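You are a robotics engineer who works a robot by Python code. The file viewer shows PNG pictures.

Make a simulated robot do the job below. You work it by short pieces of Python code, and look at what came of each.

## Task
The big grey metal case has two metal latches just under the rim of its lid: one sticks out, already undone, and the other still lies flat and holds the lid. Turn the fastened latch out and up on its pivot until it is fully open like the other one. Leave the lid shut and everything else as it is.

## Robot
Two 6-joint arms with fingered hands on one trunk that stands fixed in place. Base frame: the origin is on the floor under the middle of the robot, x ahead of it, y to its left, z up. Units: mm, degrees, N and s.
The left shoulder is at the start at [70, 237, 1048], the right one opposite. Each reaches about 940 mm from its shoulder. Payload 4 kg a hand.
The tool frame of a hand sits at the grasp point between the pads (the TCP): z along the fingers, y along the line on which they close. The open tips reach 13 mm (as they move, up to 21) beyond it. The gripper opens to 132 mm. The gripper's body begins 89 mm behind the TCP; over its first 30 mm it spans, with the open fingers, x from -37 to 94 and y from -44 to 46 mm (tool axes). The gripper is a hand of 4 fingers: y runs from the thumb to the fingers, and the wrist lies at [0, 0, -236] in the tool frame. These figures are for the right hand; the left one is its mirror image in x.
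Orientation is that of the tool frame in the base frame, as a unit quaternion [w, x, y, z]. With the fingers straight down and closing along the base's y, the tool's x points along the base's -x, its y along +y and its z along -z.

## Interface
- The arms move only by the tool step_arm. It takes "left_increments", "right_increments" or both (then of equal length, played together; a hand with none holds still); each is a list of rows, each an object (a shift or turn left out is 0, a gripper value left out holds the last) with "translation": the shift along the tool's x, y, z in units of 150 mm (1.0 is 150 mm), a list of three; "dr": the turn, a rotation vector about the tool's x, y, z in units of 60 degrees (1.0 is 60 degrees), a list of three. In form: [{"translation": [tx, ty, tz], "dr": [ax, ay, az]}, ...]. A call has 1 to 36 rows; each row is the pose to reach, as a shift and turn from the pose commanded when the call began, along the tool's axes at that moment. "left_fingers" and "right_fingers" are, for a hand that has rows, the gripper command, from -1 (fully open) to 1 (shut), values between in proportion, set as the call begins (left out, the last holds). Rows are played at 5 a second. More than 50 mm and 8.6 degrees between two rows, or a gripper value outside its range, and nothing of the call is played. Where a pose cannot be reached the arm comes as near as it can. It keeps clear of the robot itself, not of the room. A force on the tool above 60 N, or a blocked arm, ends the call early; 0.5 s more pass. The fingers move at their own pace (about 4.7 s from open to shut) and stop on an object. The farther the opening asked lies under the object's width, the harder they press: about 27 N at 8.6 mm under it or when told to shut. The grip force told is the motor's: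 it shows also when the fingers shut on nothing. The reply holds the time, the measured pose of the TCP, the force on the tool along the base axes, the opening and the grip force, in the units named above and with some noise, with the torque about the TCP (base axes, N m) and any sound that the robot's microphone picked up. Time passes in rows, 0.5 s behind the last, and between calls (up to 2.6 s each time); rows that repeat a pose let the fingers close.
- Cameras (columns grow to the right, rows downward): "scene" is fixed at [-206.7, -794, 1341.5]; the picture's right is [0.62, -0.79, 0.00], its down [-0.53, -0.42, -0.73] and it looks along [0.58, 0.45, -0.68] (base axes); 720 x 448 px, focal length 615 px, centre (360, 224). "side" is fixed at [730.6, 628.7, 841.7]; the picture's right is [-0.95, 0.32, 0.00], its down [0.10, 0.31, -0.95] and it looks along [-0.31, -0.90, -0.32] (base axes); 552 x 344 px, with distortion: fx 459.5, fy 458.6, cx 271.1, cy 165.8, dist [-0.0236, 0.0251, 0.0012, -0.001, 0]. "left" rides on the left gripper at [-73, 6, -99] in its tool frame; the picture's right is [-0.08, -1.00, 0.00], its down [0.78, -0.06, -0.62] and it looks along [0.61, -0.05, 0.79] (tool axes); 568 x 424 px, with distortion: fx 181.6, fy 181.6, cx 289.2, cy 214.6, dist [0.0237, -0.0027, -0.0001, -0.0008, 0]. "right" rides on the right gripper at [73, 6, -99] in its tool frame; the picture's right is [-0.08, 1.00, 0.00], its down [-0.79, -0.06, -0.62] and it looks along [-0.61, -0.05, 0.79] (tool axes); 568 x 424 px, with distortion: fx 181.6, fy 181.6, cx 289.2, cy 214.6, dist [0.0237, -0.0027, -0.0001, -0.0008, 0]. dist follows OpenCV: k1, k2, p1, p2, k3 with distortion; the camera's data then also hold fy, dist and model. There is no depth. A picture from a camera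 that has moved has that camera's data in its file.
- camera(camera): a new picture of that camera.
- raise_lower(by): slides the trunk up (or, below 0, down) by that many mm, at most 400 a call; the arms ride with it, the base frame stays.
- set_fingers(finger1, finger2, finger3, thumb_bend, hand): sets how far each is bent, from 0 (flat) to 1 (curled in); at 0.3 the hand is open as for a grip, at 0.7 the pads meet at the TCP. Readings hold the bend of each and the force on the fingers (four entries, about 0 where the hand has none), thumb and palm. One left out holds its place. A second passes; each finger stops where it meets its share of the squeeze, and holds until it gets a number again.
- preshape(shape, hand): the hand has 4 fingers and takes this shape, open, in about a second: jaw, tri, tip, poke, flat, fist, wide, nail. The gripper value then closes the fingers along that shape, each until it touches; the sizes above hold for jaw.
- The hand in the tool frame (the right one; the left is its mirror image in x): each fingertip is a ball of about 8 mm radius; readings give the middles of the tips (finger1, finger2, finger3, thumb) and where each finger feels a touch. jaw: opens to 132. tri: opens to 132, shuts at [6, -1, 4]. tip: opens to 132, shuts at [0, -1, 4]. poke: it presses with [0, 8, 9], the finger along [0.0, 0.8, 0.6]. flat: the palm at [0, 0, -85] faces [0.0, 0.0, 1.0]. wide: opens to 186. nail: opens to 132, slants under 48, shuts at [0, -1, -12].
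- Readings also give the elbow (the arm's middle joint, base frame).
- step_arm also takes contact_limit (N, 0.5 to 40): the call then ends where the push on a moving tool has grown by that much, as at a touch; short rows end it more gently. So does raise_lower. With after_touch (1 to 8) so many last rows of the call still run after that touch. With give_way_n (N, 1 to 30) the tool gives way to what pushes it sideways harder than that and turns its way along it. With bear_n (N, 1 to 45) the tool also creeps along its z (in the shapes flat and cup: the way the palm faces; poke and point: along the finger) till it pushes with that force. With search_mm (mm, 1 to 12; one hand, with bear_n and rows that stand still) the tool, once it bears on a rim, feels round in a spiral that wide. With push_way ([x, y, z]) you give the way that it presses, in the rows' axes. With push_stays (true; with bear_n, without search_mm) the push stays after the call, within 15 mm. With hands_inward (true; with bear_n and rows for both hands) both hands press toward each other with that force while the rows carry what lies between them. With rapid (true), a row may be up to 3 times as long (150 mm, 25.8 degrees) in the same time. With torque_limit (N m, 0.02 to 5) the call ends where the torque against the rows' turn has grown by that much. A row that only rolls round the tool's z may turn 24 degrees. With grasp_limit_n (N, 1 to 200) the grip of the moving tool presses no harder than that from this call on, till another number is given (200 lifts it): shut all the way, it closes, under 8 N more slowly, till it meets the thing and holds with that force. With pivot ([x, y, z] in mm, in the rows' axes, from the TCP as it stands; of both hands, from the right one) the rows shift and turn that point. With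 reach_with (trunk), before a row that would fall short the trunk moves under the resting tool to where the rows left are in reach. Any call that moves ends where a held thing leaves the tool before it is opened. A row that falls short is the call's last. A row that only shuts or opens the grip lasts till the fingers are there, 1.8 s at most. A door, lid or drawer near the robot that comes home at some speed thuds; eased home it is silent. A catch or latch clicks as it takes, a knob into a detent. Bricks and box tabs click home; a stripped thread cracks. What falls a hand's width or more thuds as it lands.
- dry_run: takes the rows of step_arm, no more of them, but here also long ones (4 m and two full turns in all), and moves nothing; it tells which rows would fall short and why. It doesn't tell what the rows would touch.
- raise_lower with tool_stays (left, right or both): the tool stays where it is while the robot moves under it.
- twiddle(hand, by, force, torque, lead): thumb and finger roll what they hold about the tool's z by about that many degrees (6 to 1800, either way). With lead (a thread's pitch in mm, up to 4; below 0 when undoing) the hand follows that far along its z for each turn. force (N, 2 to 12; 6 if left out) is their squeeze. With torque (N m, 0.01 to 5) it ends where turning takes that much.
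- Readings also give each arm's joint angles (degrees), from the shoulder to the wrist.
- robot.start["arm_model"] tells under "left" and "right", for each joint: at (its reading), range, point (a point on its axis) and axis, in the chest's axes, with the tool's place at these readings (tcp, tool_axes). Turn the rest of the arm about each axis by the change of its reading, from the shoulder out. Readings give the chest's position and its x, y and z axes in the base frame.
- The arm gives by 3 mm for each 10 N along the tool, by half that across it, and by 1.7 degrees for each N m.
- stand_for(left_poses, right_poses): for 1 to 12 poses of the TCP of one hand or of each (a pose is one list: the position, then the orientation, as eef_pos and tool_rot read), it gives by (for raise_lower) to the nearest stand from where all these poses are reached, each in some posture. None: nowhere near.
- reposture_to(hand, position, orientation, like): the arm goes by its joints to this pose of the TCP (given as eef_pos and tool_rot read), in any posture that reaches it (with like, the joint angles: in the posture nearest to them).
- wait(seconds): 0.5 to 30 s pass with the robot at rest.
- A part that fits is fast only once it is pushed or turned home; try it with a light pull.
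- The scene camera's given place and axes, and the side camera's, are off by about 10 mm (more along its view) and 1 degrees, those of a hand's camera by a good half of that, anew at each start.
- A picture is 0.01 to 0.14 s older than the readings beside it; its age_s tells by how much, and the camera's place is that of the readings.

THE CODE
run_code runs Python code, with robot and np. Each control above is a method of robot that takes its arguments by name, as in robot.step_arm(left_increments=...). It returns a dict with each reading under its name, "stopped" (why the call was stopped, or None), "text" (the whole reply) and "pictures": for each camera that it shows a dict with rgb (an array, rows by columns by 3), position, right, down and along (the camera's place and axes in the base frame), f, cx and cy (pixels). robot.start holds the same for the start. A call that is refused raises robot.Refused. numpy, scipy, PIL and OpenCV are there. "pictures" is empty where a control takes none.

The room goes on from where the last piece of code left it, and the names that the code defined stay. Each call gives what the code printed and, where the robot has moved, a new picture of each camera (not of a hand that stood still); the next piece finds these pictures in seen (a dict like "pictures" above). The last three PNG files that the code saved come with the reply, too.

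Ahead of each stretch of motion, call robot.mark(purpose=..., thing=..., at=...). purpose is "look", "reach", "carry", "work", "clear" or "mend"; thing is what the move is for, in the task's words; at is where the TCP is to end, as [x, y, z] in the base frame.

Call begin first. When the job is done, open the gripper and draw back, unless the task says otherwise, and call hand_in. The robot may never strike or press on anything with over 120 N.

Request:
begin()

```text
The code runs in /workdir/runs/start0.
clock: 0.0
left_eef_pos: [459.4, 237.2, 571.9]
left_tool_rot: [0.0, 0.0, 1.0, 0.0]
left_contact_force: [0.9, -0.9, 0.2]
left_wrist_torque: [0.01, 0.02, -0.01]
left_width: 131.8
left_grasp_force: 0.1
left_shape: jaw
left_bend: [0.3, 0.3, 0.3, 0.3]
left_finger forces: [0.1, 0.0, 0.0, 0.0, 0.1, 0.1]
left_fingertips: [[-23.1, 73.6, 4.8], [0.4, 73.9, 4.5], [23.1, 73.7, 4.9], [-0.3, -75.6, 3.9]]
left_joint angles: [5.4, 0.0, 0.0, 109.1, 0.0, -114.5, 90.0]
left_elbow: [137.6, 238.7, 693.5]
right_eef_pos: [236.7, -330.5, 571.3]
right_tool_rot: [0.0, -0.001, 1.0, 0.0]
right_contact_force: [-0.4, 0.5, -0.4]
right_wrist_torque: [0.0, 0.0, 0.01]
right_width: 132.2
right_grasp_force: 0.0
right_shape: jaw
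right_bend: [0.3, 0.3, 0.3, 0.3]
right_finger forces: [0.0, 0.0, 0.0, 0.0, 0.1, 0.1]
right_fingertips: [[22.9, 73.5, 5.2], [-0.3, 73.6, 5.8], [-23.4, 73.6, 5.0], [-1.0, -74.6, 3.8]]
right_joint angles: [-39.7, 50.2, 0.0, 138.5, 36.3, -86.9, -54.9]
right_elbow: [-55.2, -513.2, 850.7]
trunk travel left (down, up): [-530.0, 410.0]
chest position: [-0.2, -0.4, 1047.0]
chest axes: [[1.0, 0.0, -0.0002], [0.0, 1.0, 0.0001], [0.0002, -0.0001, 1.0]]
at 0 s; pictures: scene, right, left, side
```

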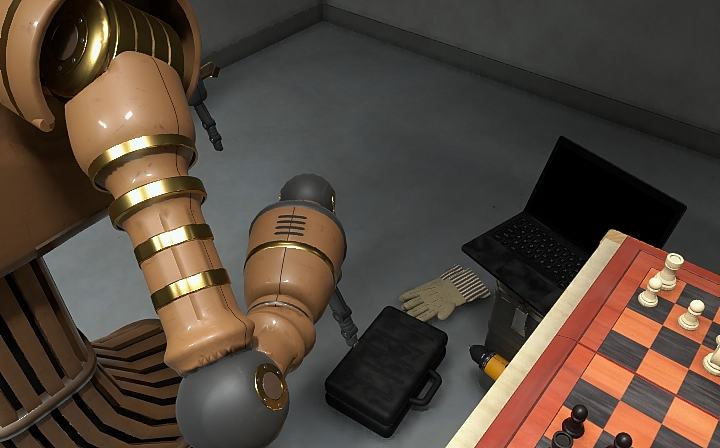

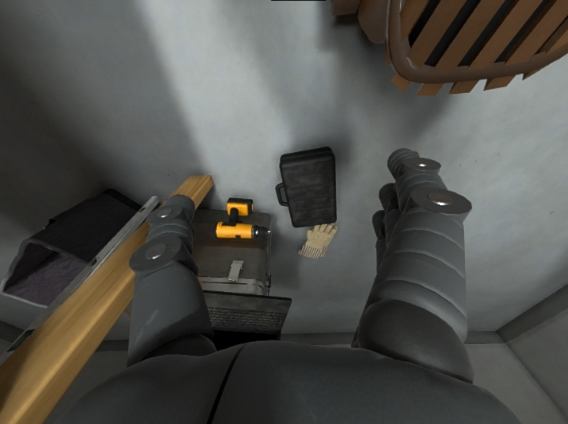

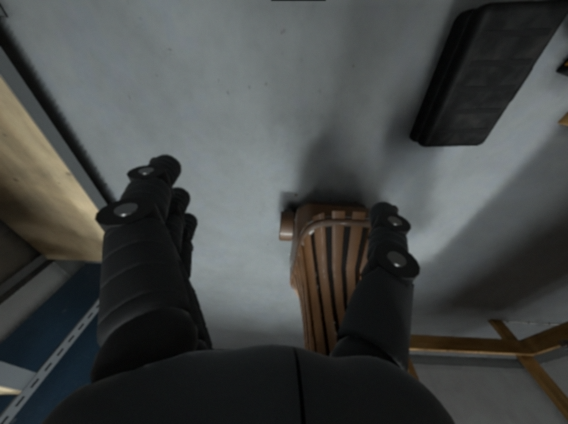

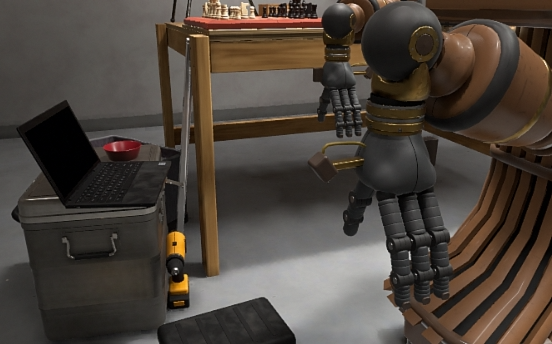

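```python
from PIL import Image
import cv2
S=robot.start
print(S.keys())
for k,p in S['pictures'].items():
    print(k,{a:b for a,b in p.items() if a!='rgb'})
def crop(p,box,sc,name,gain=1.0):
    im=Image.fromarray(np.clip((p['rgb']/255.)**(1/gain)*255,0,255).astype(np.uint8)).crop(box)
    im=im.resize((int(im.width*sc),int(im.height*sc)),Image.BICUBIC); im.save(name)
P0=S['pictures']
crop(P0['scene'],(430,200,610,420),5,'a.png',1.6)
crop(P0['right'],(170,170,330,350),6,'b.png',1.4)
crop(P0['side'],(0,80,260,344),4,'c.png',1.4)
print(S['arm_model'])
```

```text
dict_keys(['stopped', 'text', 'clock', 'left_eef_pos', 'left_tool_rot', 'left_contact_force', 'left_wrist_torque', 'left_width', 'left_grasp_force', 'left_shape', 'left_bend', 'left_finger forces', 'left_fingertips', 'left_joint angles', 'left_elbow', 'right_eef_pos', 'right_tool_rot', 'right_contact_force', 'right_wrist_torque', 'right_width', 'right_grasp_force', 'right_shape', 'right_bend', 'right_finger forces', 'right_fingertips', 'right_joint angles', 'right_elbow', 'trunk travel left (down, up)', 'chest position', 'chest axes', 'pictures', 'arm_model'])
scene {'position': array([-206.7, -794. , 1341.5]), 'right': array([ 0.6189, -0.7855,  0.    ]), 'down': array([-0.5345, -0.4212, -0.7327]), 'along': array([ 0.5755,  0.4535, -0.6805]), 'f': 615.4, 'cx': 360.0, 'cy': 224.0, 'age_s': 0.021}
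right {'position': array([ 165.1, -325.1,  668.9]), 'right': array([ 0.0782,  0.9969, -0.0013]), 'down': array([ 0.7848, -0.0607,  0.6167]), 'along': array([ 0.6147, -0.0491, -0.7872]), 'f': 181.6, 'cx': 289.2, 'cy': 214.6, 'fy': 181.6, 'dist': array([ 0.0237, -0.0027, -0.0001, -0.0008,  0.    ]), 'model': 'radial', 'age_s': 0.045}
left {'position': array([533.3, 242.2, 668.8]), 'right': array([ 7.630e-02, -9.971e-01,  7.000e-04]), 'down': array([-0.7843, -0.0597,  0.6175]), 'along': array([-0.6157, -0.0477, -0.7866]), 'f': 181.6, 'cx': 289.2, 'cy': 214.6, 'fy': 181.6, 'dist': array([ 0.0237, -0.0027, -0.0001, -0.0008,  0.    ]), 'model': 'radial', 'age_s': 0.046}
side {'position': array([730.6, 628.7, 841.7]), 'right': array([-0.9465,  0.3226,  0.    ]), 'down': array([ 0.1048,  0.3073, -0.9458]), 'along': array([-0.3051, -0.8952, -0.3247]), 'f': 459.5, 'cx': 271.1, 'cy': 165.8, 'fy': 458.6, 'dist': array([-0.0236,  0.0251,  0.0012, -0.001 ,  0.    ]), 'model': 'radial', 'age_s': 0.031}
{'left': {'at': [5.38, 0.0, 0.0, 109.14, 0.0, -114.52, 90.0], 'range': [[-66.0, 170.0], [-23.0, 147.0], [0.0, 0.0], [2.0, 144.0], [-164.0, 164.0], [-115.0, 115.0], [-172.0, 172.0]], 'point': [[69.8, 163.8, 0.2], [69.8, 236.8, 0.2], [79.9, 236.8, -106.8], [134.6, 236.8, -353.6], [247.0, 236.8, -336.7], [458.3, 236.8, -240.2], [458.3, 236.8, -295.2]], 'axis': [[0.0, -1.0, 0.0001], [0.9956, 0.0, 0.094], [0.0, 0.0, 0.0], [0.0, -1.0, 0.0], [-0.9097, 0.0, -0.4152], [0.0, -1.0, 0.0], [-0.0003, 0.0, 1.0]], 'slides': [False, False, False, False, False, False, False], 'tcp': [458.4, 236.8, -476.6], 'tool_axes': [[-1.0, 0.0, -0.0003], [0.0, 1.0, 0.0], [0.0003, 0.0, -1.0]]}, 'right': {'at': [-39.67, 50.15, 0.0, 138.49, 36.29, -86.92, -54.88], 'range': [[-66.0, 170.0], [-23.0, 147.0], [0.0, 0.0], [2.0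, 144.0], [-164.0, 164.0], [-115.0, 115.0], [-172.0, 172.0]], 'point': [[69.8, -163.7, 0.3], [69.8, -236.7, 0.3], [25.8, -319.2, -52.8], [-52.7, -511.8, -196.5], [46.1, -464.9, -227.5], [235.7, -331.4, -240.0], [235.7, -331.4, -295.0]], 'axis': [[0.0, -1.0, 0.0001], [-0.7698, 0.0, 0.6383], [0.0, 0.0, 0.0], [0.49, -0.6407, 0.5911], [0.8165, 0.5749, -0.0537], [0.5757, -0.8176, 0.0], [0.0, 0.0, -1.0]], 'slides': [False, False, False, False, False, False, False], 'tcp': [235.7, -331.4, -476.3], 'tool_axes': [[-1.0, -0.0005, 0.0], [-0.0005, 1.0, 0.0], [0.0, 0.0, -1.0]]}}
at 0 s; pictures: a.png, b.png, c.png
```

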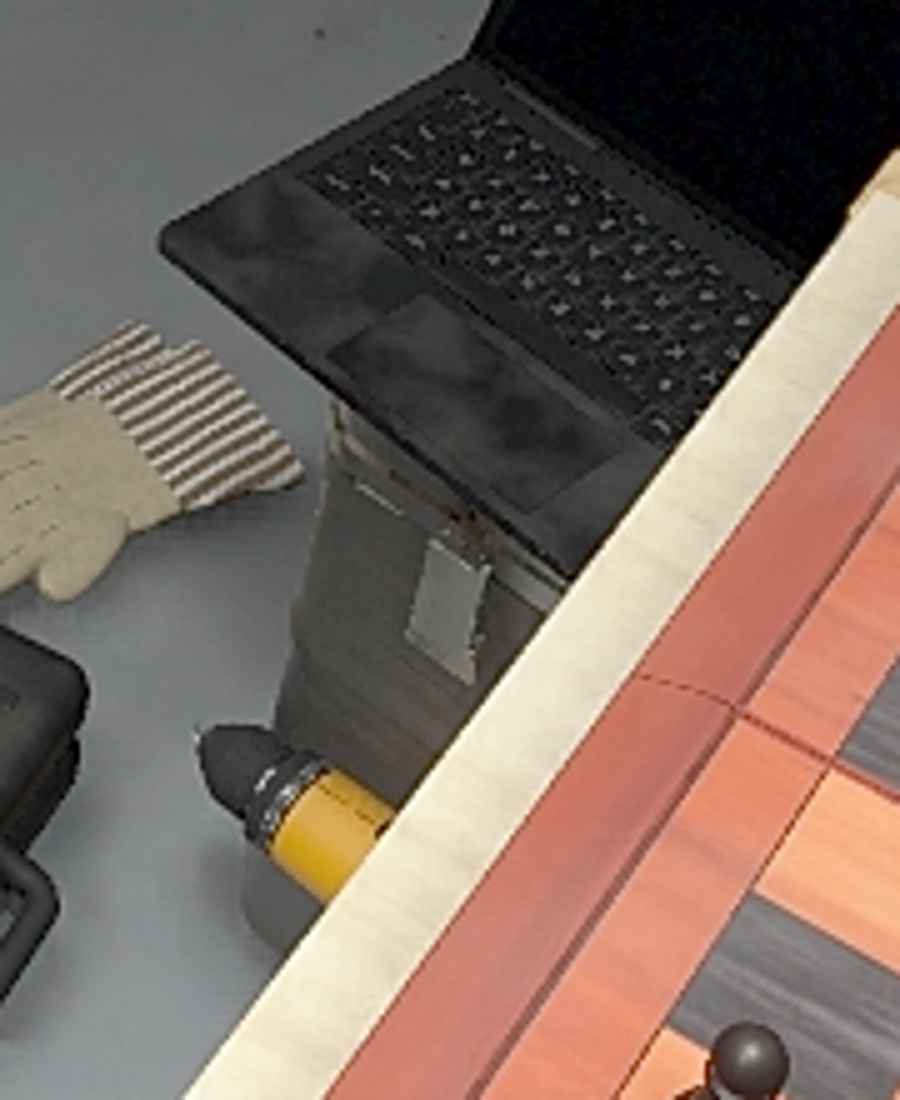

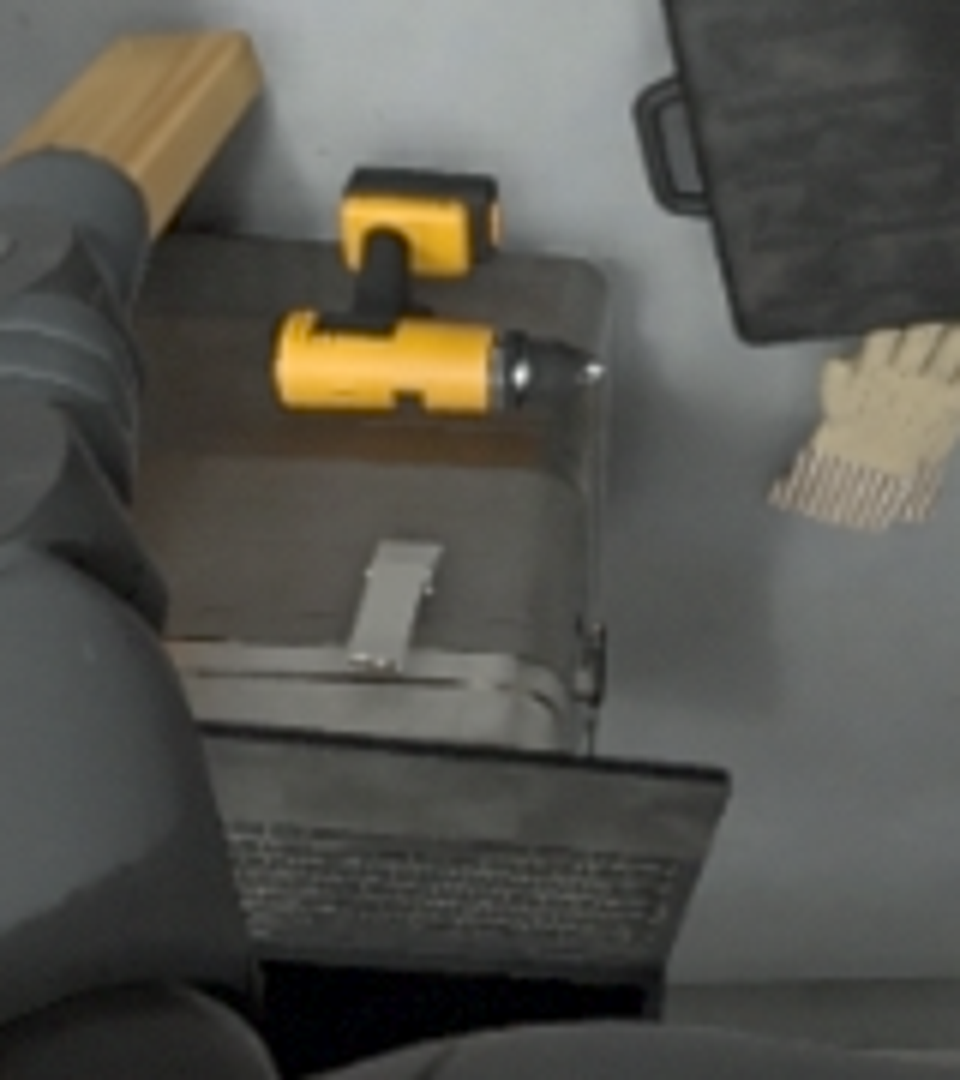

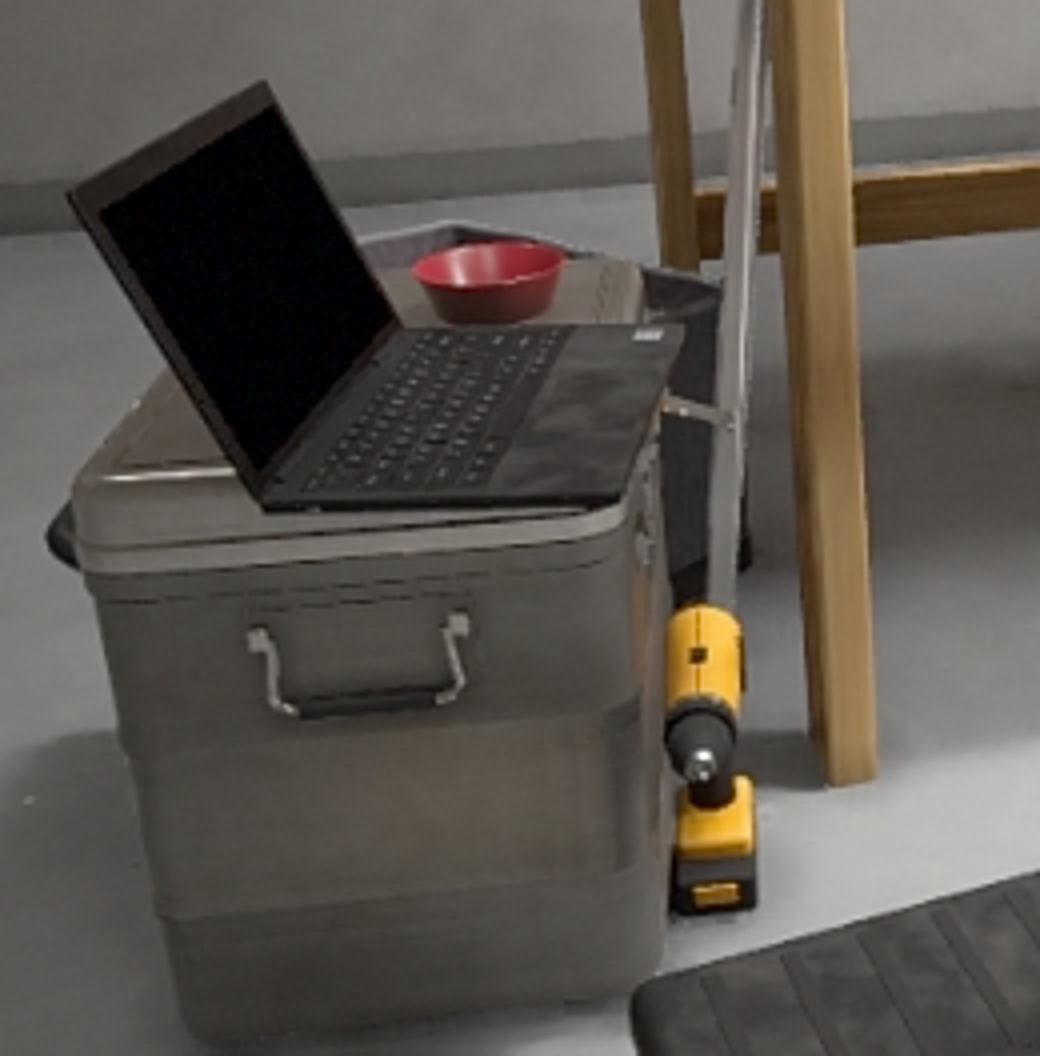

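```python
from scipy.spatial.transform import Rotation as R
np.set_printoptions(precision=2,suppress=True)
def K(p): return np.array([[p['f'],0,p['cx']],[0,p.get('fy',p['f']),p['cy']],[0,0,1.]])
def Rc(p): return np.array([p['right'],p['down'],p['along']]).T
def ray(p,u,v):
    d=p.get('dist',np.zeros(5))
    x=cv2.undistortPointsIter(np.array([[[u,v]]],float),K(p),np.array(d,float),None,None,(3,100,1e-9))[0,0]
    r=Rc(p)@np.array([x[0],x[1],1]); return np.array(p['position']),r/np.linalg.norm(r)
def proj(p,X):
    X=np.atleast_2d(np.array(X,float)); c=(X-p['position'])@Rc(p)
    return cv2.projectPoints(c,np.zeros(3),np.zeros(3),K(p),np.array(p.get('dist',np.zeros(5)),float))[0][:,0]
def tri(*rs):
    A=np.zeros((3,3));b=np.zeros(3)
    for o,d in rs:
        M=np.eye(3)-np.outer(d,d);A+=M;b+=M@o
    X=np.linalg.solve(A,b)
    return X,[round(float(np.linalg.norm(np.cross(X-o,d))),1) for o,d in rs]
def onz(r,z): o,d=r; return o+d*(z-o[2])/d[2]
def avg(cam,n=12):
    ps=[robot.camera(camera=cam)['pictures'][cam] for i in range(n)]
    p=dict(ps[0]); p['rgb']=np.mean([q['rgb'].astype(float) for q in ps],0)
    for k in ['position','right','down','along']: p[k]=np.mean([q[k] for q in ps],0)
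    return p
A0={c:avg(c) for c in ['scene','right','side']}
sc,rt,sd=A0['scene'],A0['right'],A0['side']
a=lambda x,y:ray(sc,430+x/5-.5,200+y/5-.5)
b=lambda x,y:ray(rt,170+x/6-.5,170+y/6-.5)
c=lambda x,y:ray(sd,x/4-.5,80+y/4-.5)
print('latch bot L',tri(a(408,637),b(443,546)))
print('latch bot R',tri(a(472,684),b(378,541)))
print('latch top L',tri(a(432,538),b(403,668)))
print('latch top R',tri(a(487,570),b(348,660)))
print('laptop corner',tri(a(160,240),b(730,778),c(620,497)))
print('drill tip',tri(a(197,733),b(597,371),c(700,767)))
print('leg',onz(b(250,35),0),onz(c(877,778),0),onz(b(262,85),0),onz(c(830,785),0))
print('laptop hinge',tri(a(470,57),b(668,985),c(262,500)))
crop(sc,(480,270,560,360),11,'a.png',1.7)
crop(rt,(205,240,285,310),12,'b.png',1.4)
crop(sd,(135,150,215,245),11,'c.png',1.5)
```

```text
latch bot L (array([ 666.5 , -531.47,  257.61]), [10.3, 10.3])
latch bot R (array([ 658.41, -566.77,  259.23]), [9.1, 9.1])
latch top L (array([ 652.7 , -533.  ,  343.27]), [12.3, 12.3])
latch top R (array([ 650.8 , -560.38,  340.84]), [9.7, 9.7])
laptop corner (array([ 669.39, -373.83,  408.84]), [14.4, 14.6, 7.9])
drill tip (array([ 626.27, -454.32,  170.94]), [14.6, 16.3, 11.6])
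leg [ 465.39 -661.07    0.  ] [ 465.58 -691.51    0.  ] [ 502.27 -665.74    0.  ] [ 504.91 -693.63    0.  ]
laptop hinge (array([ 861.68, -423.02,  417.28]), [20.7, 17.9, 5.6])
at 0 s; pictures: a.png, b.png, c.png
```

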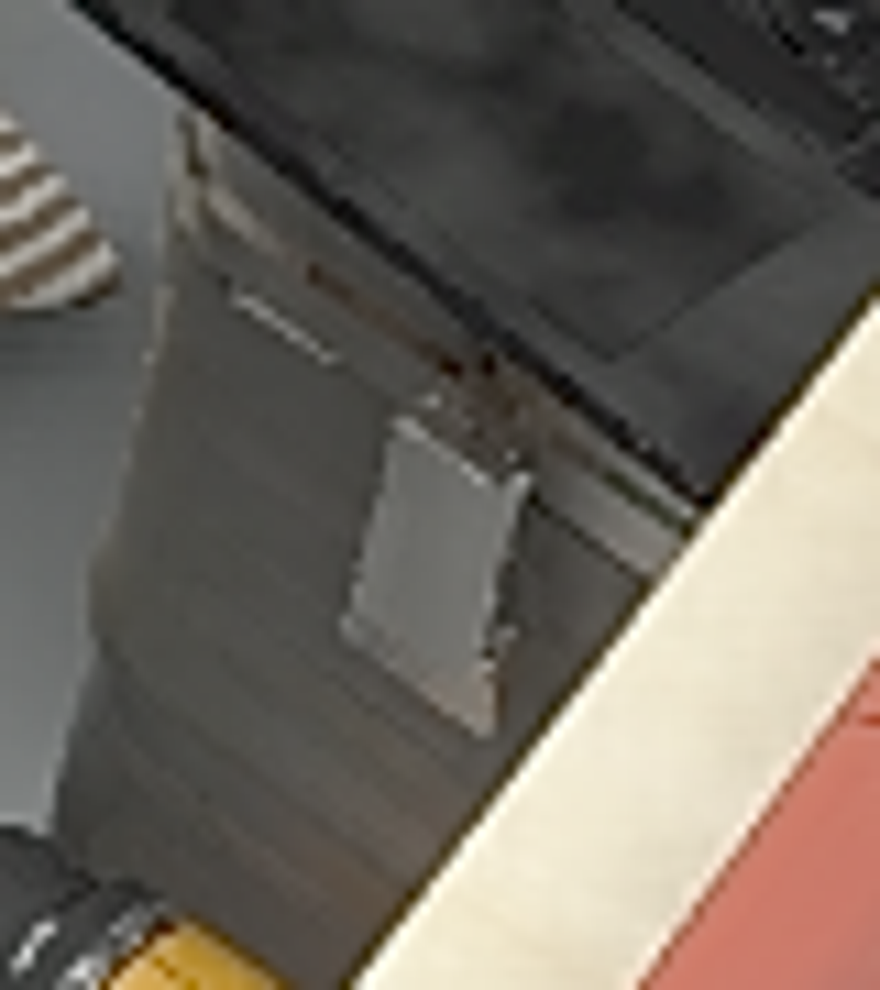

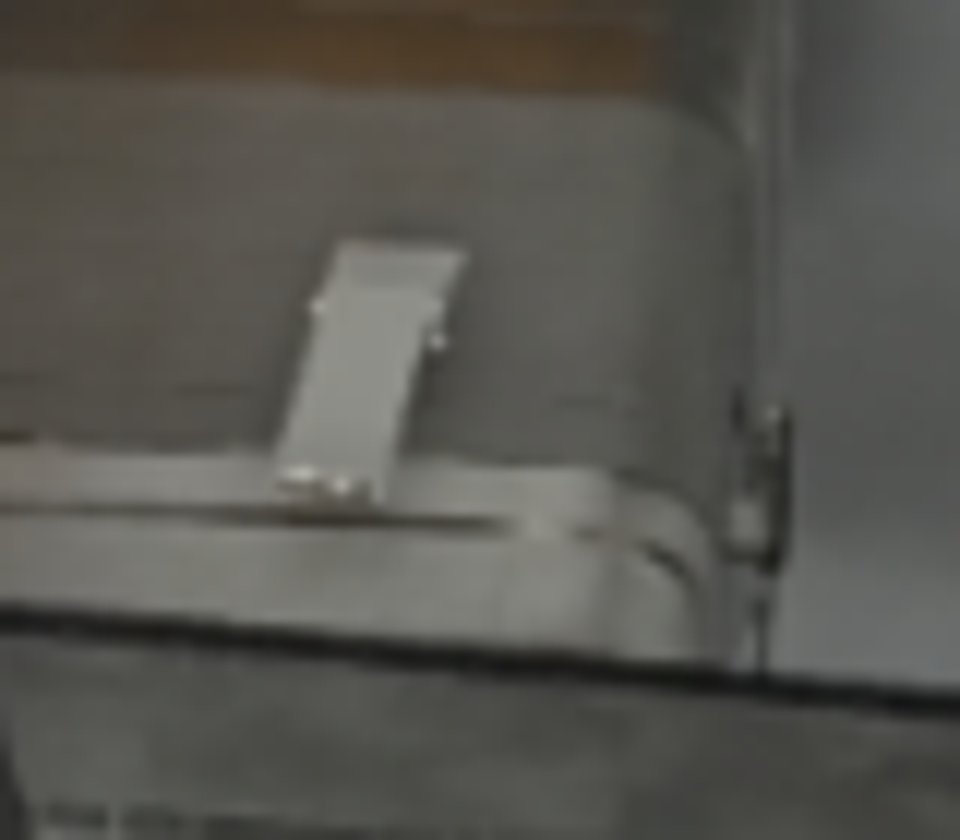

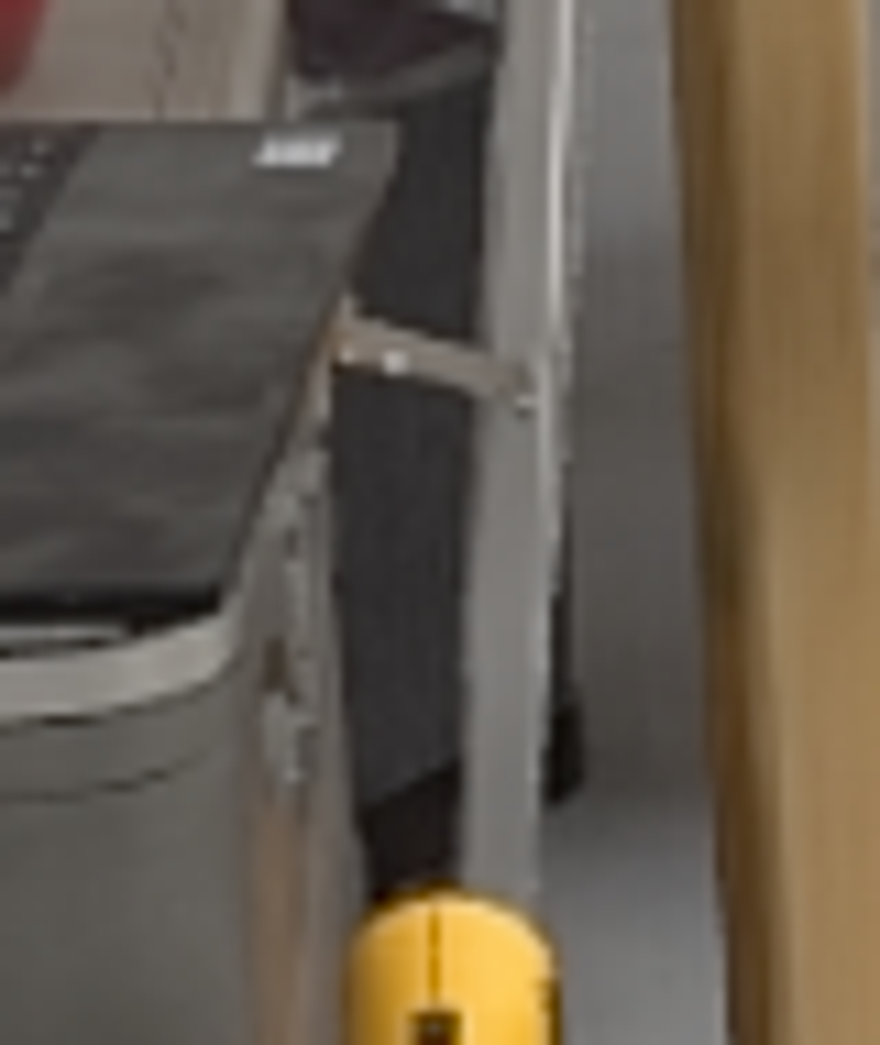

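```python
crop(sc,(300,120,720,448),3,'a.png',1.5)
crop(rt,(0,100,400,424),3,'b.png',1.3)
crop(sd,(130,0,480,344),3.5,'c.png',1.3)
```

```text
at 0 s; pictures: a.png, b.png, c.png
```

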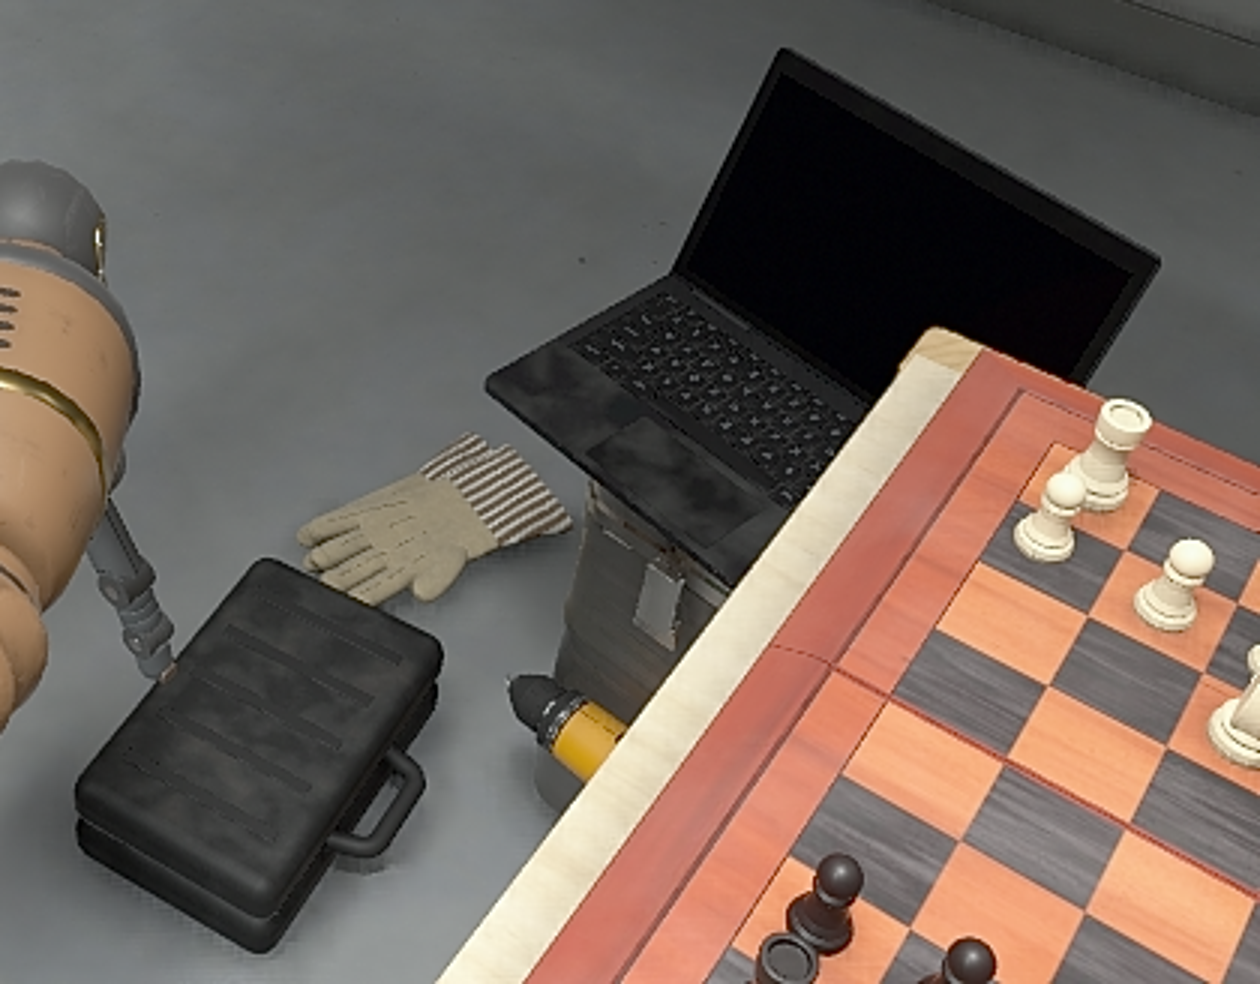

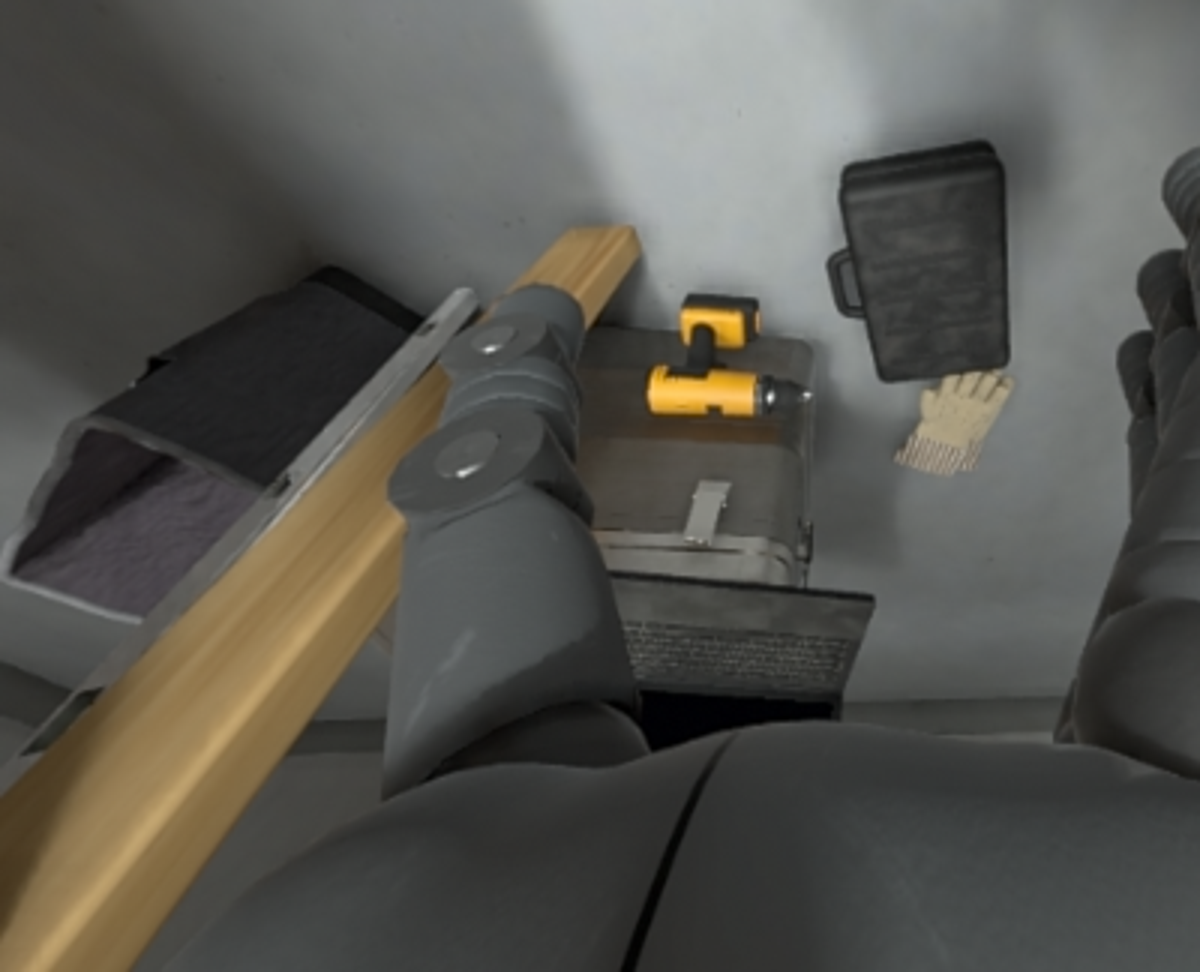

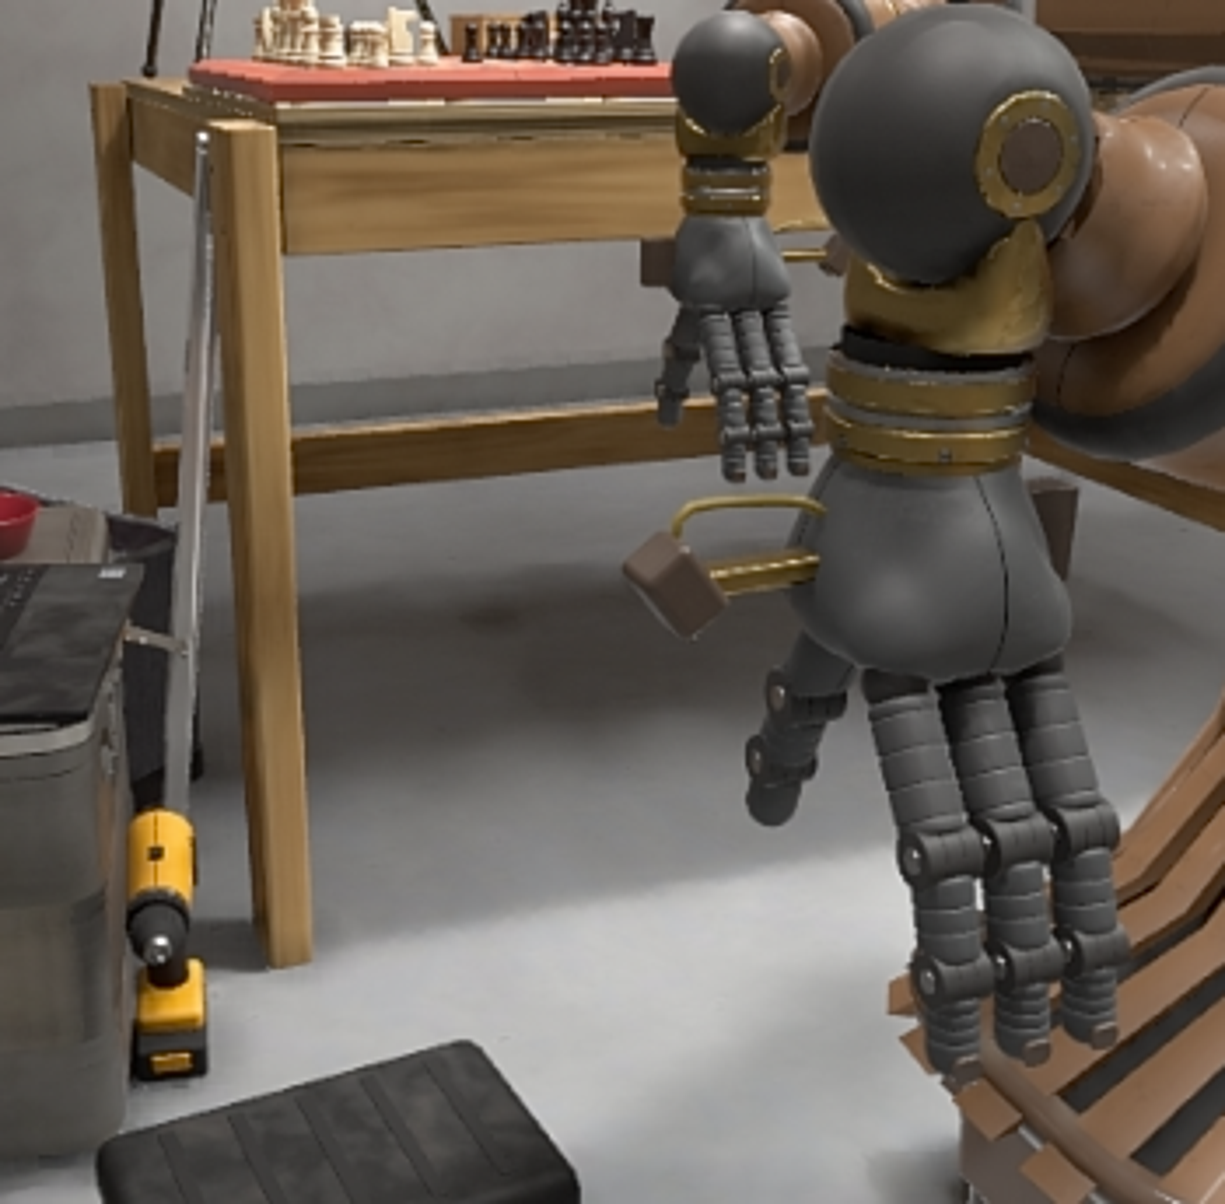

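```python
from scipy.optimize import least_squares
pa=lambda x,y:('sc',300+x/3-.5,120+y/3-.5)
pb=lambda x,y:('rt',x/3-.5,100+y/3-.5)
pc=lambda x,y:('sd',130+x/3.5-.5,y/3.5-.5)
qa=lambda x,y:('sc',430+x/5-.5,200+y/5-.5)
qb=lambda x,y:('rt',170+x/6-.5,170+y/6-.5)
qc=lambda x,y:('sd',x/4-.5,80+y/4-.5)
za=lambda x,y:('sc',480+x/11-.5,270+y/11-.5)
zb=lambda x,y:('rt',205+x/12-.5,240+y/12-.5)
zc=lambda x,y:('sd',135+x/11-.5,150+y/11-.5)
obs={'LbL':[za(343,632),zb(468,252),zc(293,785)],
'LbR':[za(487,742),zb(340,241)],
'LtL':[za(397,420),zb(388,488)],
'LtR':[za(530,482),zb(275,474)],
'lap':[qa(160,240),qb(730,778),qc(620,497)],
'hinge':[qa(470,57),qb(668,985),qc(262,500)],
'scrTL':[pa(783,48),qc(68,193)],
'scrTR':[pa(1160,261),qc(266,80)],
'drill':[qa(197,733),qb(597,371),qc(700,767)],
'legb1':[pb(633,226),pc(312,962)],
'legb2':[pb(641,255),pc(271,967)],
'legtop':[pa(930,326),pc(222,127)],
'rook':[pa(1126,410),pc(331,16)],
'bcorner':[pa(444,645),pb(882,381),pc(97,1145)],
'bcorner2':[pa(268,900),pb(842,186),pc(470,1040)],
'glove':[pa(573,525),pb(894,460)],
'glove2':[pa(468,433),pb(974,468)],
'f3':[pc(735,471)],'f2':[pc(767,469)],'f1':[pc(799,466)],
'lf1':[pc(955,1062)],'lf2':[pc(1024,1040)],'lf3':[pc(1092,1025)],'lth':[pc(772,803)],
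'wr':[pc(728,72)],
}
known={'f3':[260,-257,566],'f2':[236.7,-257,566],'f1':[213.7,-257,566],'lf1':[482.5,311,567],'lf2':[459.4,311,567],'lf3':[436.3,311,567],'lth':[459.6,161.6,568],'wr':[236.7,-330.5,807.3]}
knownz={'legb1':0,'legb2':0,'glove':8,'glove2':8}
cams={'sc':sc,'rt':rt,'sd':sd}
def adj(p,v):
    q=dict(p);Rr=R.from_rotvec(np.radians(v[3:])).as_matrix()
    q['position']=p['position']+v[:3]
    for k in['right','down','along']:q[k]=Rr@p[k]
    return q
names=[n for n in obs if n not in known]
X0=[tri(*[ray(cams[c],u,v) for c,u,v in obs[n]])[0] for n in names]
def res(x):
    cs={c:adj(cams[c],x[6*i:6*i+6]) for i,c in enumerate(cams)}
    r=list(x[:18]/np.array([10,10,10,.7,.7,.7,4,4,4,.4,.4,.4,10,10,10,.7,.7,.7]))
    for n in obs:
        X=np.array(known[n],float) if n in known else x[18+3*names.index(n):][:3]
        for c,u,v in obs[n]: r+=list((proj(cs[c],X)[0]-[u,v])/0.7)
        if n in knownz:r.append((X[2]-knownz[n])/4)
    return np.array(r)
s=least_squares(res,np.r_[np.zeros(18),np.ravel(X0)],loss='soft_l1')
print(s.x[:18].reshape(3,6))
CS={c:adj(cams[c],s.x[6*i:6*i+6]) for i,c in enumerate(cams)}
PT={n:s.x[18+3*i:][:3] for i,n in enumerate(names)}
for n in obs:
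    X=PT.get(n,known.get(n));print(n,X,[proj(CS[c],X)[0]-[u,v] for c,u,v in obs[n]])
rr=lambda o:ray(CS[o[0]],o[1],o[2])
zt=PT['legtop'][2]
print('table edge',onz(rr(pa(900,368)),zt),onz(rr(pa(440,980)),zt),onz(rr(pa(440,980)),zt+15))
print('open latch', [ (y,[ (lambda o,d:o+d*(y-o[1])/d[1])(*rr(zc(*uv))) for uv in [(345,345),(395,360),(525,402)]]) for y in (-800,-850,-900)])
print('lap far',onz(rr(zc(398,124)),PT['lap'][2]))
print('case base',onz(rr(pb(600,327)),0),onz(rr(pb(800,340)),0))
print('rim',onz(rr(zb(0,508)),345),onz(rr(zb(490,526)),345))
print('drill',onz(rr(pb(648,392)),175),onz(rr(pb(755,395)),175))
```

```text
[[-16.07   8.06  -2.84   0.48  -0.99   0.31]
 [  4.1   -3.64  -0.6   -0.06   0.27  -0.15]
 [ -4.28  -4.27  -0.91   0.5   -0.25  -0.34]]
LbL [ 640.22 -519.35  290.58] [array([ 0.01, -0.2 ]), array([-0.44,  0.32]), array([0.32, 0.54])]
LbR [ 636.43 -553.27  286.43] [array([-0.  ,  0.02]), array([0.01, 0.02])]
LtL [ 632.1  -521.36  363.72] [array([ 0.02, -0.45]), array([-0.28, -0.62])]
LtR [ 633.41 -548.49  361.88] [array([-0.03,  0.47]), array([0.29, 0.7 ])]
lap [ 664.71 -363.71  412.59] [array([-0.34,  0.91]), array([0.13, 0.32]), array([-0.45, -0.22])]
hinge [ 854.77 -412.97  419.24] [array([-0.09, -0.07]), array([ 0.08, -3.07]), array([-0.24, -0.66])]
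scrTL [ 924.65 -430.1   596.68] [array([ 0.09, -0.2 ]), array([0.12, 0.16])]
scrTR [ 847.54 -717.3   598.02] [array([-0.03,  0.05]), array([-0.05, -0.06])]
drill [ 622.65 -442.29  177.48] [array([ 0.25, -0.19]), array([-0.17,  0.4 ]), array([0.69, 0.41])]
legb1 [ 462.09 -666.84   -0.71] [array([ 0.16, -0.19]), array([-0.14, -0.21])]
legb2 [ 501.52 -669.18    0.71] [array([ 0.19, -0.76]), array([-0.42, -0.19])]
legtop [ 501.65 -662.38  757.32] [array([ 0.22, -0.37]), array([0.7 , 0.81])]
rook [ 393.21 -757.59  843.7 ] [array([-0.17,  0.29]), array([-0.77, -1.01])]
bcorner [ 685.66 -353.76   86.02] [array([ 0.04, -0.01]), array([0.  , 0.09]), array([0.07, 0.04])]
bcorner2 [ 398.23 -380.27   88.37] [array([-0.19,  0.05]), array([-0.45,  0.99]), array([0.33, 0.19])]
glove [ 941.46 -346.32    9.14] [array([ 0.22, -0.11]), array([ 0.24, -0.7 ])]
glove2 [ 983.96 -201.21    7.77] [array([-0.04,  0.07]), array([-0.  ,  0.18])]
f3 [260, -257, 566] [array([-0.27,  0.27])]
f2 [236.7, -257, 566] [array([-0.08, -0.07])]
f1 [213.7, -257, 566] [array([-0.14, -0.11])]
lf1 [482.5, 311, 567] [array([-0.05, -1.27])]
lf2 [459.4, 311, 567] [array([0.16, 0.25])]
lf3 [436.3, 311, 567] [array([ 0.02, -0.07])]
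lth [459.6, 161.6, 568] [array([-0.32,  0.96])]
wr [236.7, -330.5, 807.3] [array([ 0.95, -0.06])]
table edge [ 464.21 -662.79  757.32] [  78.37 -660.41  757.32] [  70.6  -663.65  772.32]
open latch [(-800, [array([ 593.77, -800.  ,  297.51]), array([ 579.66, -800.  ,  290.89]), array([ 542.46, -800.  ,  272.46])]), (-850, [array([ 589.12, -850.  ,  278.44]), array([ 574.51, -850.  ,  271.59]), array([ 536.01, -850.  ,  252.51])]), (-900, [array([ 584.46, -900.  ,  259.37]), array([ 569.36, -900.  ,  252.29]), array([ 529.56, -900.  ,  232.56])])]
lap far [ 588.93 -655.54  412.59]
case base [ 619.31 -773.52    0.  ] [ 667.29 -477.67    0.  ]
rim [ 663.96 -635.6   345.  ] [ 683.35 -510.76  345.  ]
drill [ 601.46 -636.4   175.  ] [ 616.86 -507.35  175.  ]
at 0 s; pictures: none, as the robot has not moved
```

```python
for z in (390,400):
    print('lid far',onz(rr(qc(636,263)),z),'lid near back',onz(rr(qc(85,470)),z), onz(rr(pb(375,635)),z))
print('rim',onz(rr(zb(0,508)),368),onz(rr(zb(490,526)),368),onz(rr(zb(720,640)),368))
M=S['arm_model']['right']
def fk(q,chest):
    Rm=np.eye(3);t=np.zeros(3);pts=[]
    for i in range(7):
        p=np.array(M['point'][i]);ax=np.array(M['axis'][i])
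        pts.append(Rm@p+t)
        Ri=R.from_rotvec(ax*np.radians(q[i]-M['at'][i])).as_matrix()
        t=Rm@(p-Ri@p)+t;Rm=Rm@Ri
    return Rm@np.array(M['tcp'])+t+chest,Rm@np.array(M['tool_axes']).T,np.array(pts)+chest
idx=[0,1,3,4,5,6]
def ik(p,Rt,chest,q0):
    def f(x):
        q=np.zeros(7);q[idx]=x;a,b,_=fk(q,chest)
        return np.r_[a-p,300*R.from_matrix(b@Rt.T).as_rotvec()]
    lo,hi=np.array(M['range'])[idx].T
    s=least_squares(f,np.clip(np.array(q0)[idx],lo+.1,hi-.1),bounds=(lo,hi))
    q=np.zeros(7);q[idx]=s.x;return q,np.linalg.norm(s.fun)
yaw=np.radians(-9)
n_in=np.array([np.cos(yaw),np.sin(yaw),0]);t_l=np.array([-np.sin(yaw),np.cos(yaw),0]);up=np.array([0,0,1.])
def Rtool(pitch,yw=0):
    z=n_in*np.cos(np.radians(pitch))-up*np.sin(np.radians(pitch));y=t_l
    return R.from_euler('z',yw,degrees=True).as_matrix()@np.array([np.cross(y,z),y,z]).T
for cz in (1047,900,800,700,600):
  for pitch in (20,35,50):
    for p in ([635,-536,300],[570,-526,340]):
        q,e=ik(np.array(p),Rtool(pitch),np.array([0,0,cz]),S['right_joint angles'])
        pts=fk(q,np.array([0,0,cz]))[2]
        print(cz,pitch,p,q.round(0),round(e,1),pts[3].round(0),pts[5].round(0))
crop(sd,(155,168,195,198),24,'c.png',1.3)
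```

```text
lid far [ 598.88 -901.18  390.  ] lid near back [ 970.13 -565.9   390.  ] [ 732.17 -902.28  390.  ]
lid far [ 601.7  -867.34  400.  ] lid near back [ 964.72 -539.5   400.  ] [ 711.94 -881.67  400.  ]
rim [ 628.76 -613.77  368.  ] [ 646.77 -497.81  368.  ] [ 703.71 -450.15  368.  ]
1047 20 [635, -536, 300] [ 24.  19.   0.  10.  -9.  29. -66.] 84.0 [ 235. -355.  750.] [ 392. -467.  467.]
1047 20 [570, -526, 340] [ 19.  20.   0.  10.  -7.  38. -66.] 25.9 [ 211. -361.  741.] [ 345. -480.  449.]
1047 35 [635, -536, 300] [  21.   21.    0.   26.   98.   -9. -172.] 70.3 [ 218. -364.  745.] [ 437. -478.  507.]
1047 35 [570, -526, 340] [   8.   23.    0.   41.  103.   -9. -172.] 24.4 [ 149. -378.  726.] [ 384. -487.  501.]
1047 50 [635, -536, 300] [  31.   21.    0.   10.   82.  -13. -162.] 50.6 [ 269. -365.  777.] [ 459. -487.  519.]
1047 50 [570, -526, 340] [  15.   24.    0.   36.   59.  -19. -131.] 0.0 [ 184. -382.  739.] [ 420. -502.  521.]
900 20 [635, -536, 300] [ 12.  25.   0.  41. -17.  17. -50.] 0.0 [ 168. -385.  588.] [ 416. -501.  381.]
900 20 [570, -526, 340] [ -7.  30.   0.  69.  10.   5. -68.] 0.0 [  61. -416.  589.] [ 351. -491.  421.]
900 35 [635, -536, 300] [  10.   27.    0.   53.   58.  -14. -123.] 0.0 [ 158. -400.  592.] [ 444. -506.  436.]
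900 35 [570, -526, 340] [ -7.  34.   0.  77.  31. -18. -85.] 0.0 [  65. -437.  601.] [ 379. -496.  476.]
900 50 [635, -536, 300] [  15.   28.    0.   54.   37.  -34. -103.] 0.0 [ 183. -406.  604.] [ 485. -512.  481.]
900 50 [570, -526, 340] [ -2.  36.   0.  79.  34. -39. -86.] 0.0 [  93. -446.  608.] [ 420. -502.  521.]
800 20 [635, -536, 300] [   0.   32.    0.   72.   47.   -5. -103.] 0.0 [ 102. -428.  497.] [ 416. -501.  381.]
800 20 [570, -526, 340] [-16.  41.   0.  91. -19. -10. -27.] 0.0 [  27. -473.  533.] [ 351. -491.  421.]
800 35 [635, -536, 300] [  3.  35.   0.  77.  33. -27. -87.] 0.0 [ 115. -443.  509.] [ 444. -506.  436.]
800 35 [570, -526, 340] [-13.  46.   0.  95.  23. -28. -62.] 0.0 [  45. -496.  552.] [ 379. -496.  476.]
800 50 [635, -536, 300] [ 10.  36.   0.  76.  34. -48. -89.] 0.0 [ 151. -445.  518.] [ 485. -512.  481.]
800 50 [570, -526, 340] [ -5.  47.   0.  95.  36. -49. -74.] 0.0 [  79. -500.  555.] [ 420. -502.  521.]
700 20 [635, -536, 300] [ -5.  43.   0.  90.  13. -17. -59.] 0.0 [  78. -479.  435.] [ 416. -501.  381.]
700 20 [570, -526, 340] [-23.  60.   0. 106. -17. -23. -10.] 0.0 [  28. -547.  523.] [ 351. -491.  421.]
700 35 [635, -536, 300] [  0.  45.   0.  92.  31. -38. -73.] 0.0 [ 101. -492.  449.] [ 444. -506.  436.]
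700 35 [570, -526, 340] [-19.  67.   0. 108.  22. -33. -39.] 0.0 [  53. -566.  557.] [ 379. -496.  476.]
700 50 [635, -536, 300] [ 10.  44.   0.  89.  38. -59. -81.] 0.0 [ 144. -485.  451.] [ 485. -512.  481.]
700 50 [570, -526, 340] [ -7.  63.   0. 105.  44. -54. -62.] 0.0 [  81. -555.  534.] [ 420. -502.  521.]
600 20 [635, -536, 300] [ -8.  57.   0. 102.  13. -27. -43.] 0.0 [  75. -537.  402.] [ 416. -501.  381.]
600 20 [570, -526, 340] [-33.  90.   0. 115. -22. -37.  23.] 21.8 [  96. -595.  583.] [ 367. -478.  408.]
600 35 [635, -536, 300] [  1.  58.   0. 102.  36. -46. -63.] 0.0 [ 104. -540.  410.] [ 444. -506.  436.]
600 35 [570, -526, 340] [-22.  90.   0. 114.  25. -36. -18.] 23.3 [  99. -595.  589.] [ 400. -482.  470.]
600 50 [635, -536, 300] [ 14.  52.   0.  97.  44. -69. -75.] 0.0 [ 153. -519.  393.] [ 485. -512.  481.]
600 50 [570, -526, 340] [-13.  90.   0. 111.  58. -46. -46.] 2.1 [ 100. -595.  593.] [ 422. -501.  521.]
at 0 s; pictures: c.png
```

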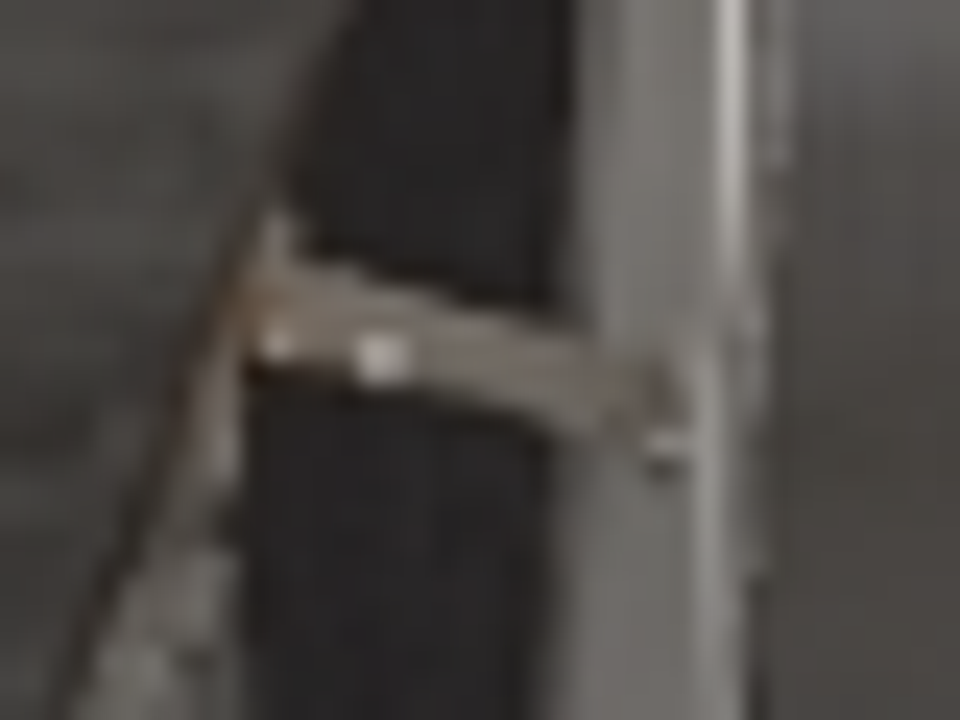

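```python
def show(r):
    print(r['stopped'])
    for k in ['right_eef_pos','right_tool_rot','right_contact_force','right_wrist_torque','right_width','right_grasp_force','right_finger forces','right_fingertips','right_joint angles','right_elbow','chest position']: print(k,r.get(k))
    print([l for l in r['text'].split('\n') if not l.startswith(('left_','right_','chest','trunk'))], [(k,v) for k,v in r.items() if k not in S])
robot.mark(purpose='reach',thing='the fastened latch of the grey metal case',at=[237,-330,351])
r=robot.raise_lower(by=-220);show(r)
V1=avg('right')
crop(V1,(60,200,330,424),4,'a.png',1.3)
```

```text
None
right_eef_pos [235.3, -331.4, 353.0]
right_tool_rot [-0.001, -0.001, 1.0, 0.0]
right_contact_force [-0.3, 0.1, 0.9]
right_wrist_torque [-0.03, 0.02, -0.02]
right_width 132.2
right_grasp_force 0.1
right_finger forces [0.0, 0.0, 0.0, 0.0, 0.0, 0.0]
right_fingertips [[22.9, 73.5, 5.2], [-0.3, 73.6, 5.8], [-23.4, 73.6, 5.0], [-1.0, -74.6, 3.8]]
right_joint angles [-39.6, 50.4, 0.0, 138.7, 36.5, -87.0, -54.6]
right_elbow [-53.3, -515.6, 630.2]
chest position [-0.2, 0.6, 828.1]
['clock: 3.3'] []
at 3 s; pictures: scene, right, left, side, a.png
```

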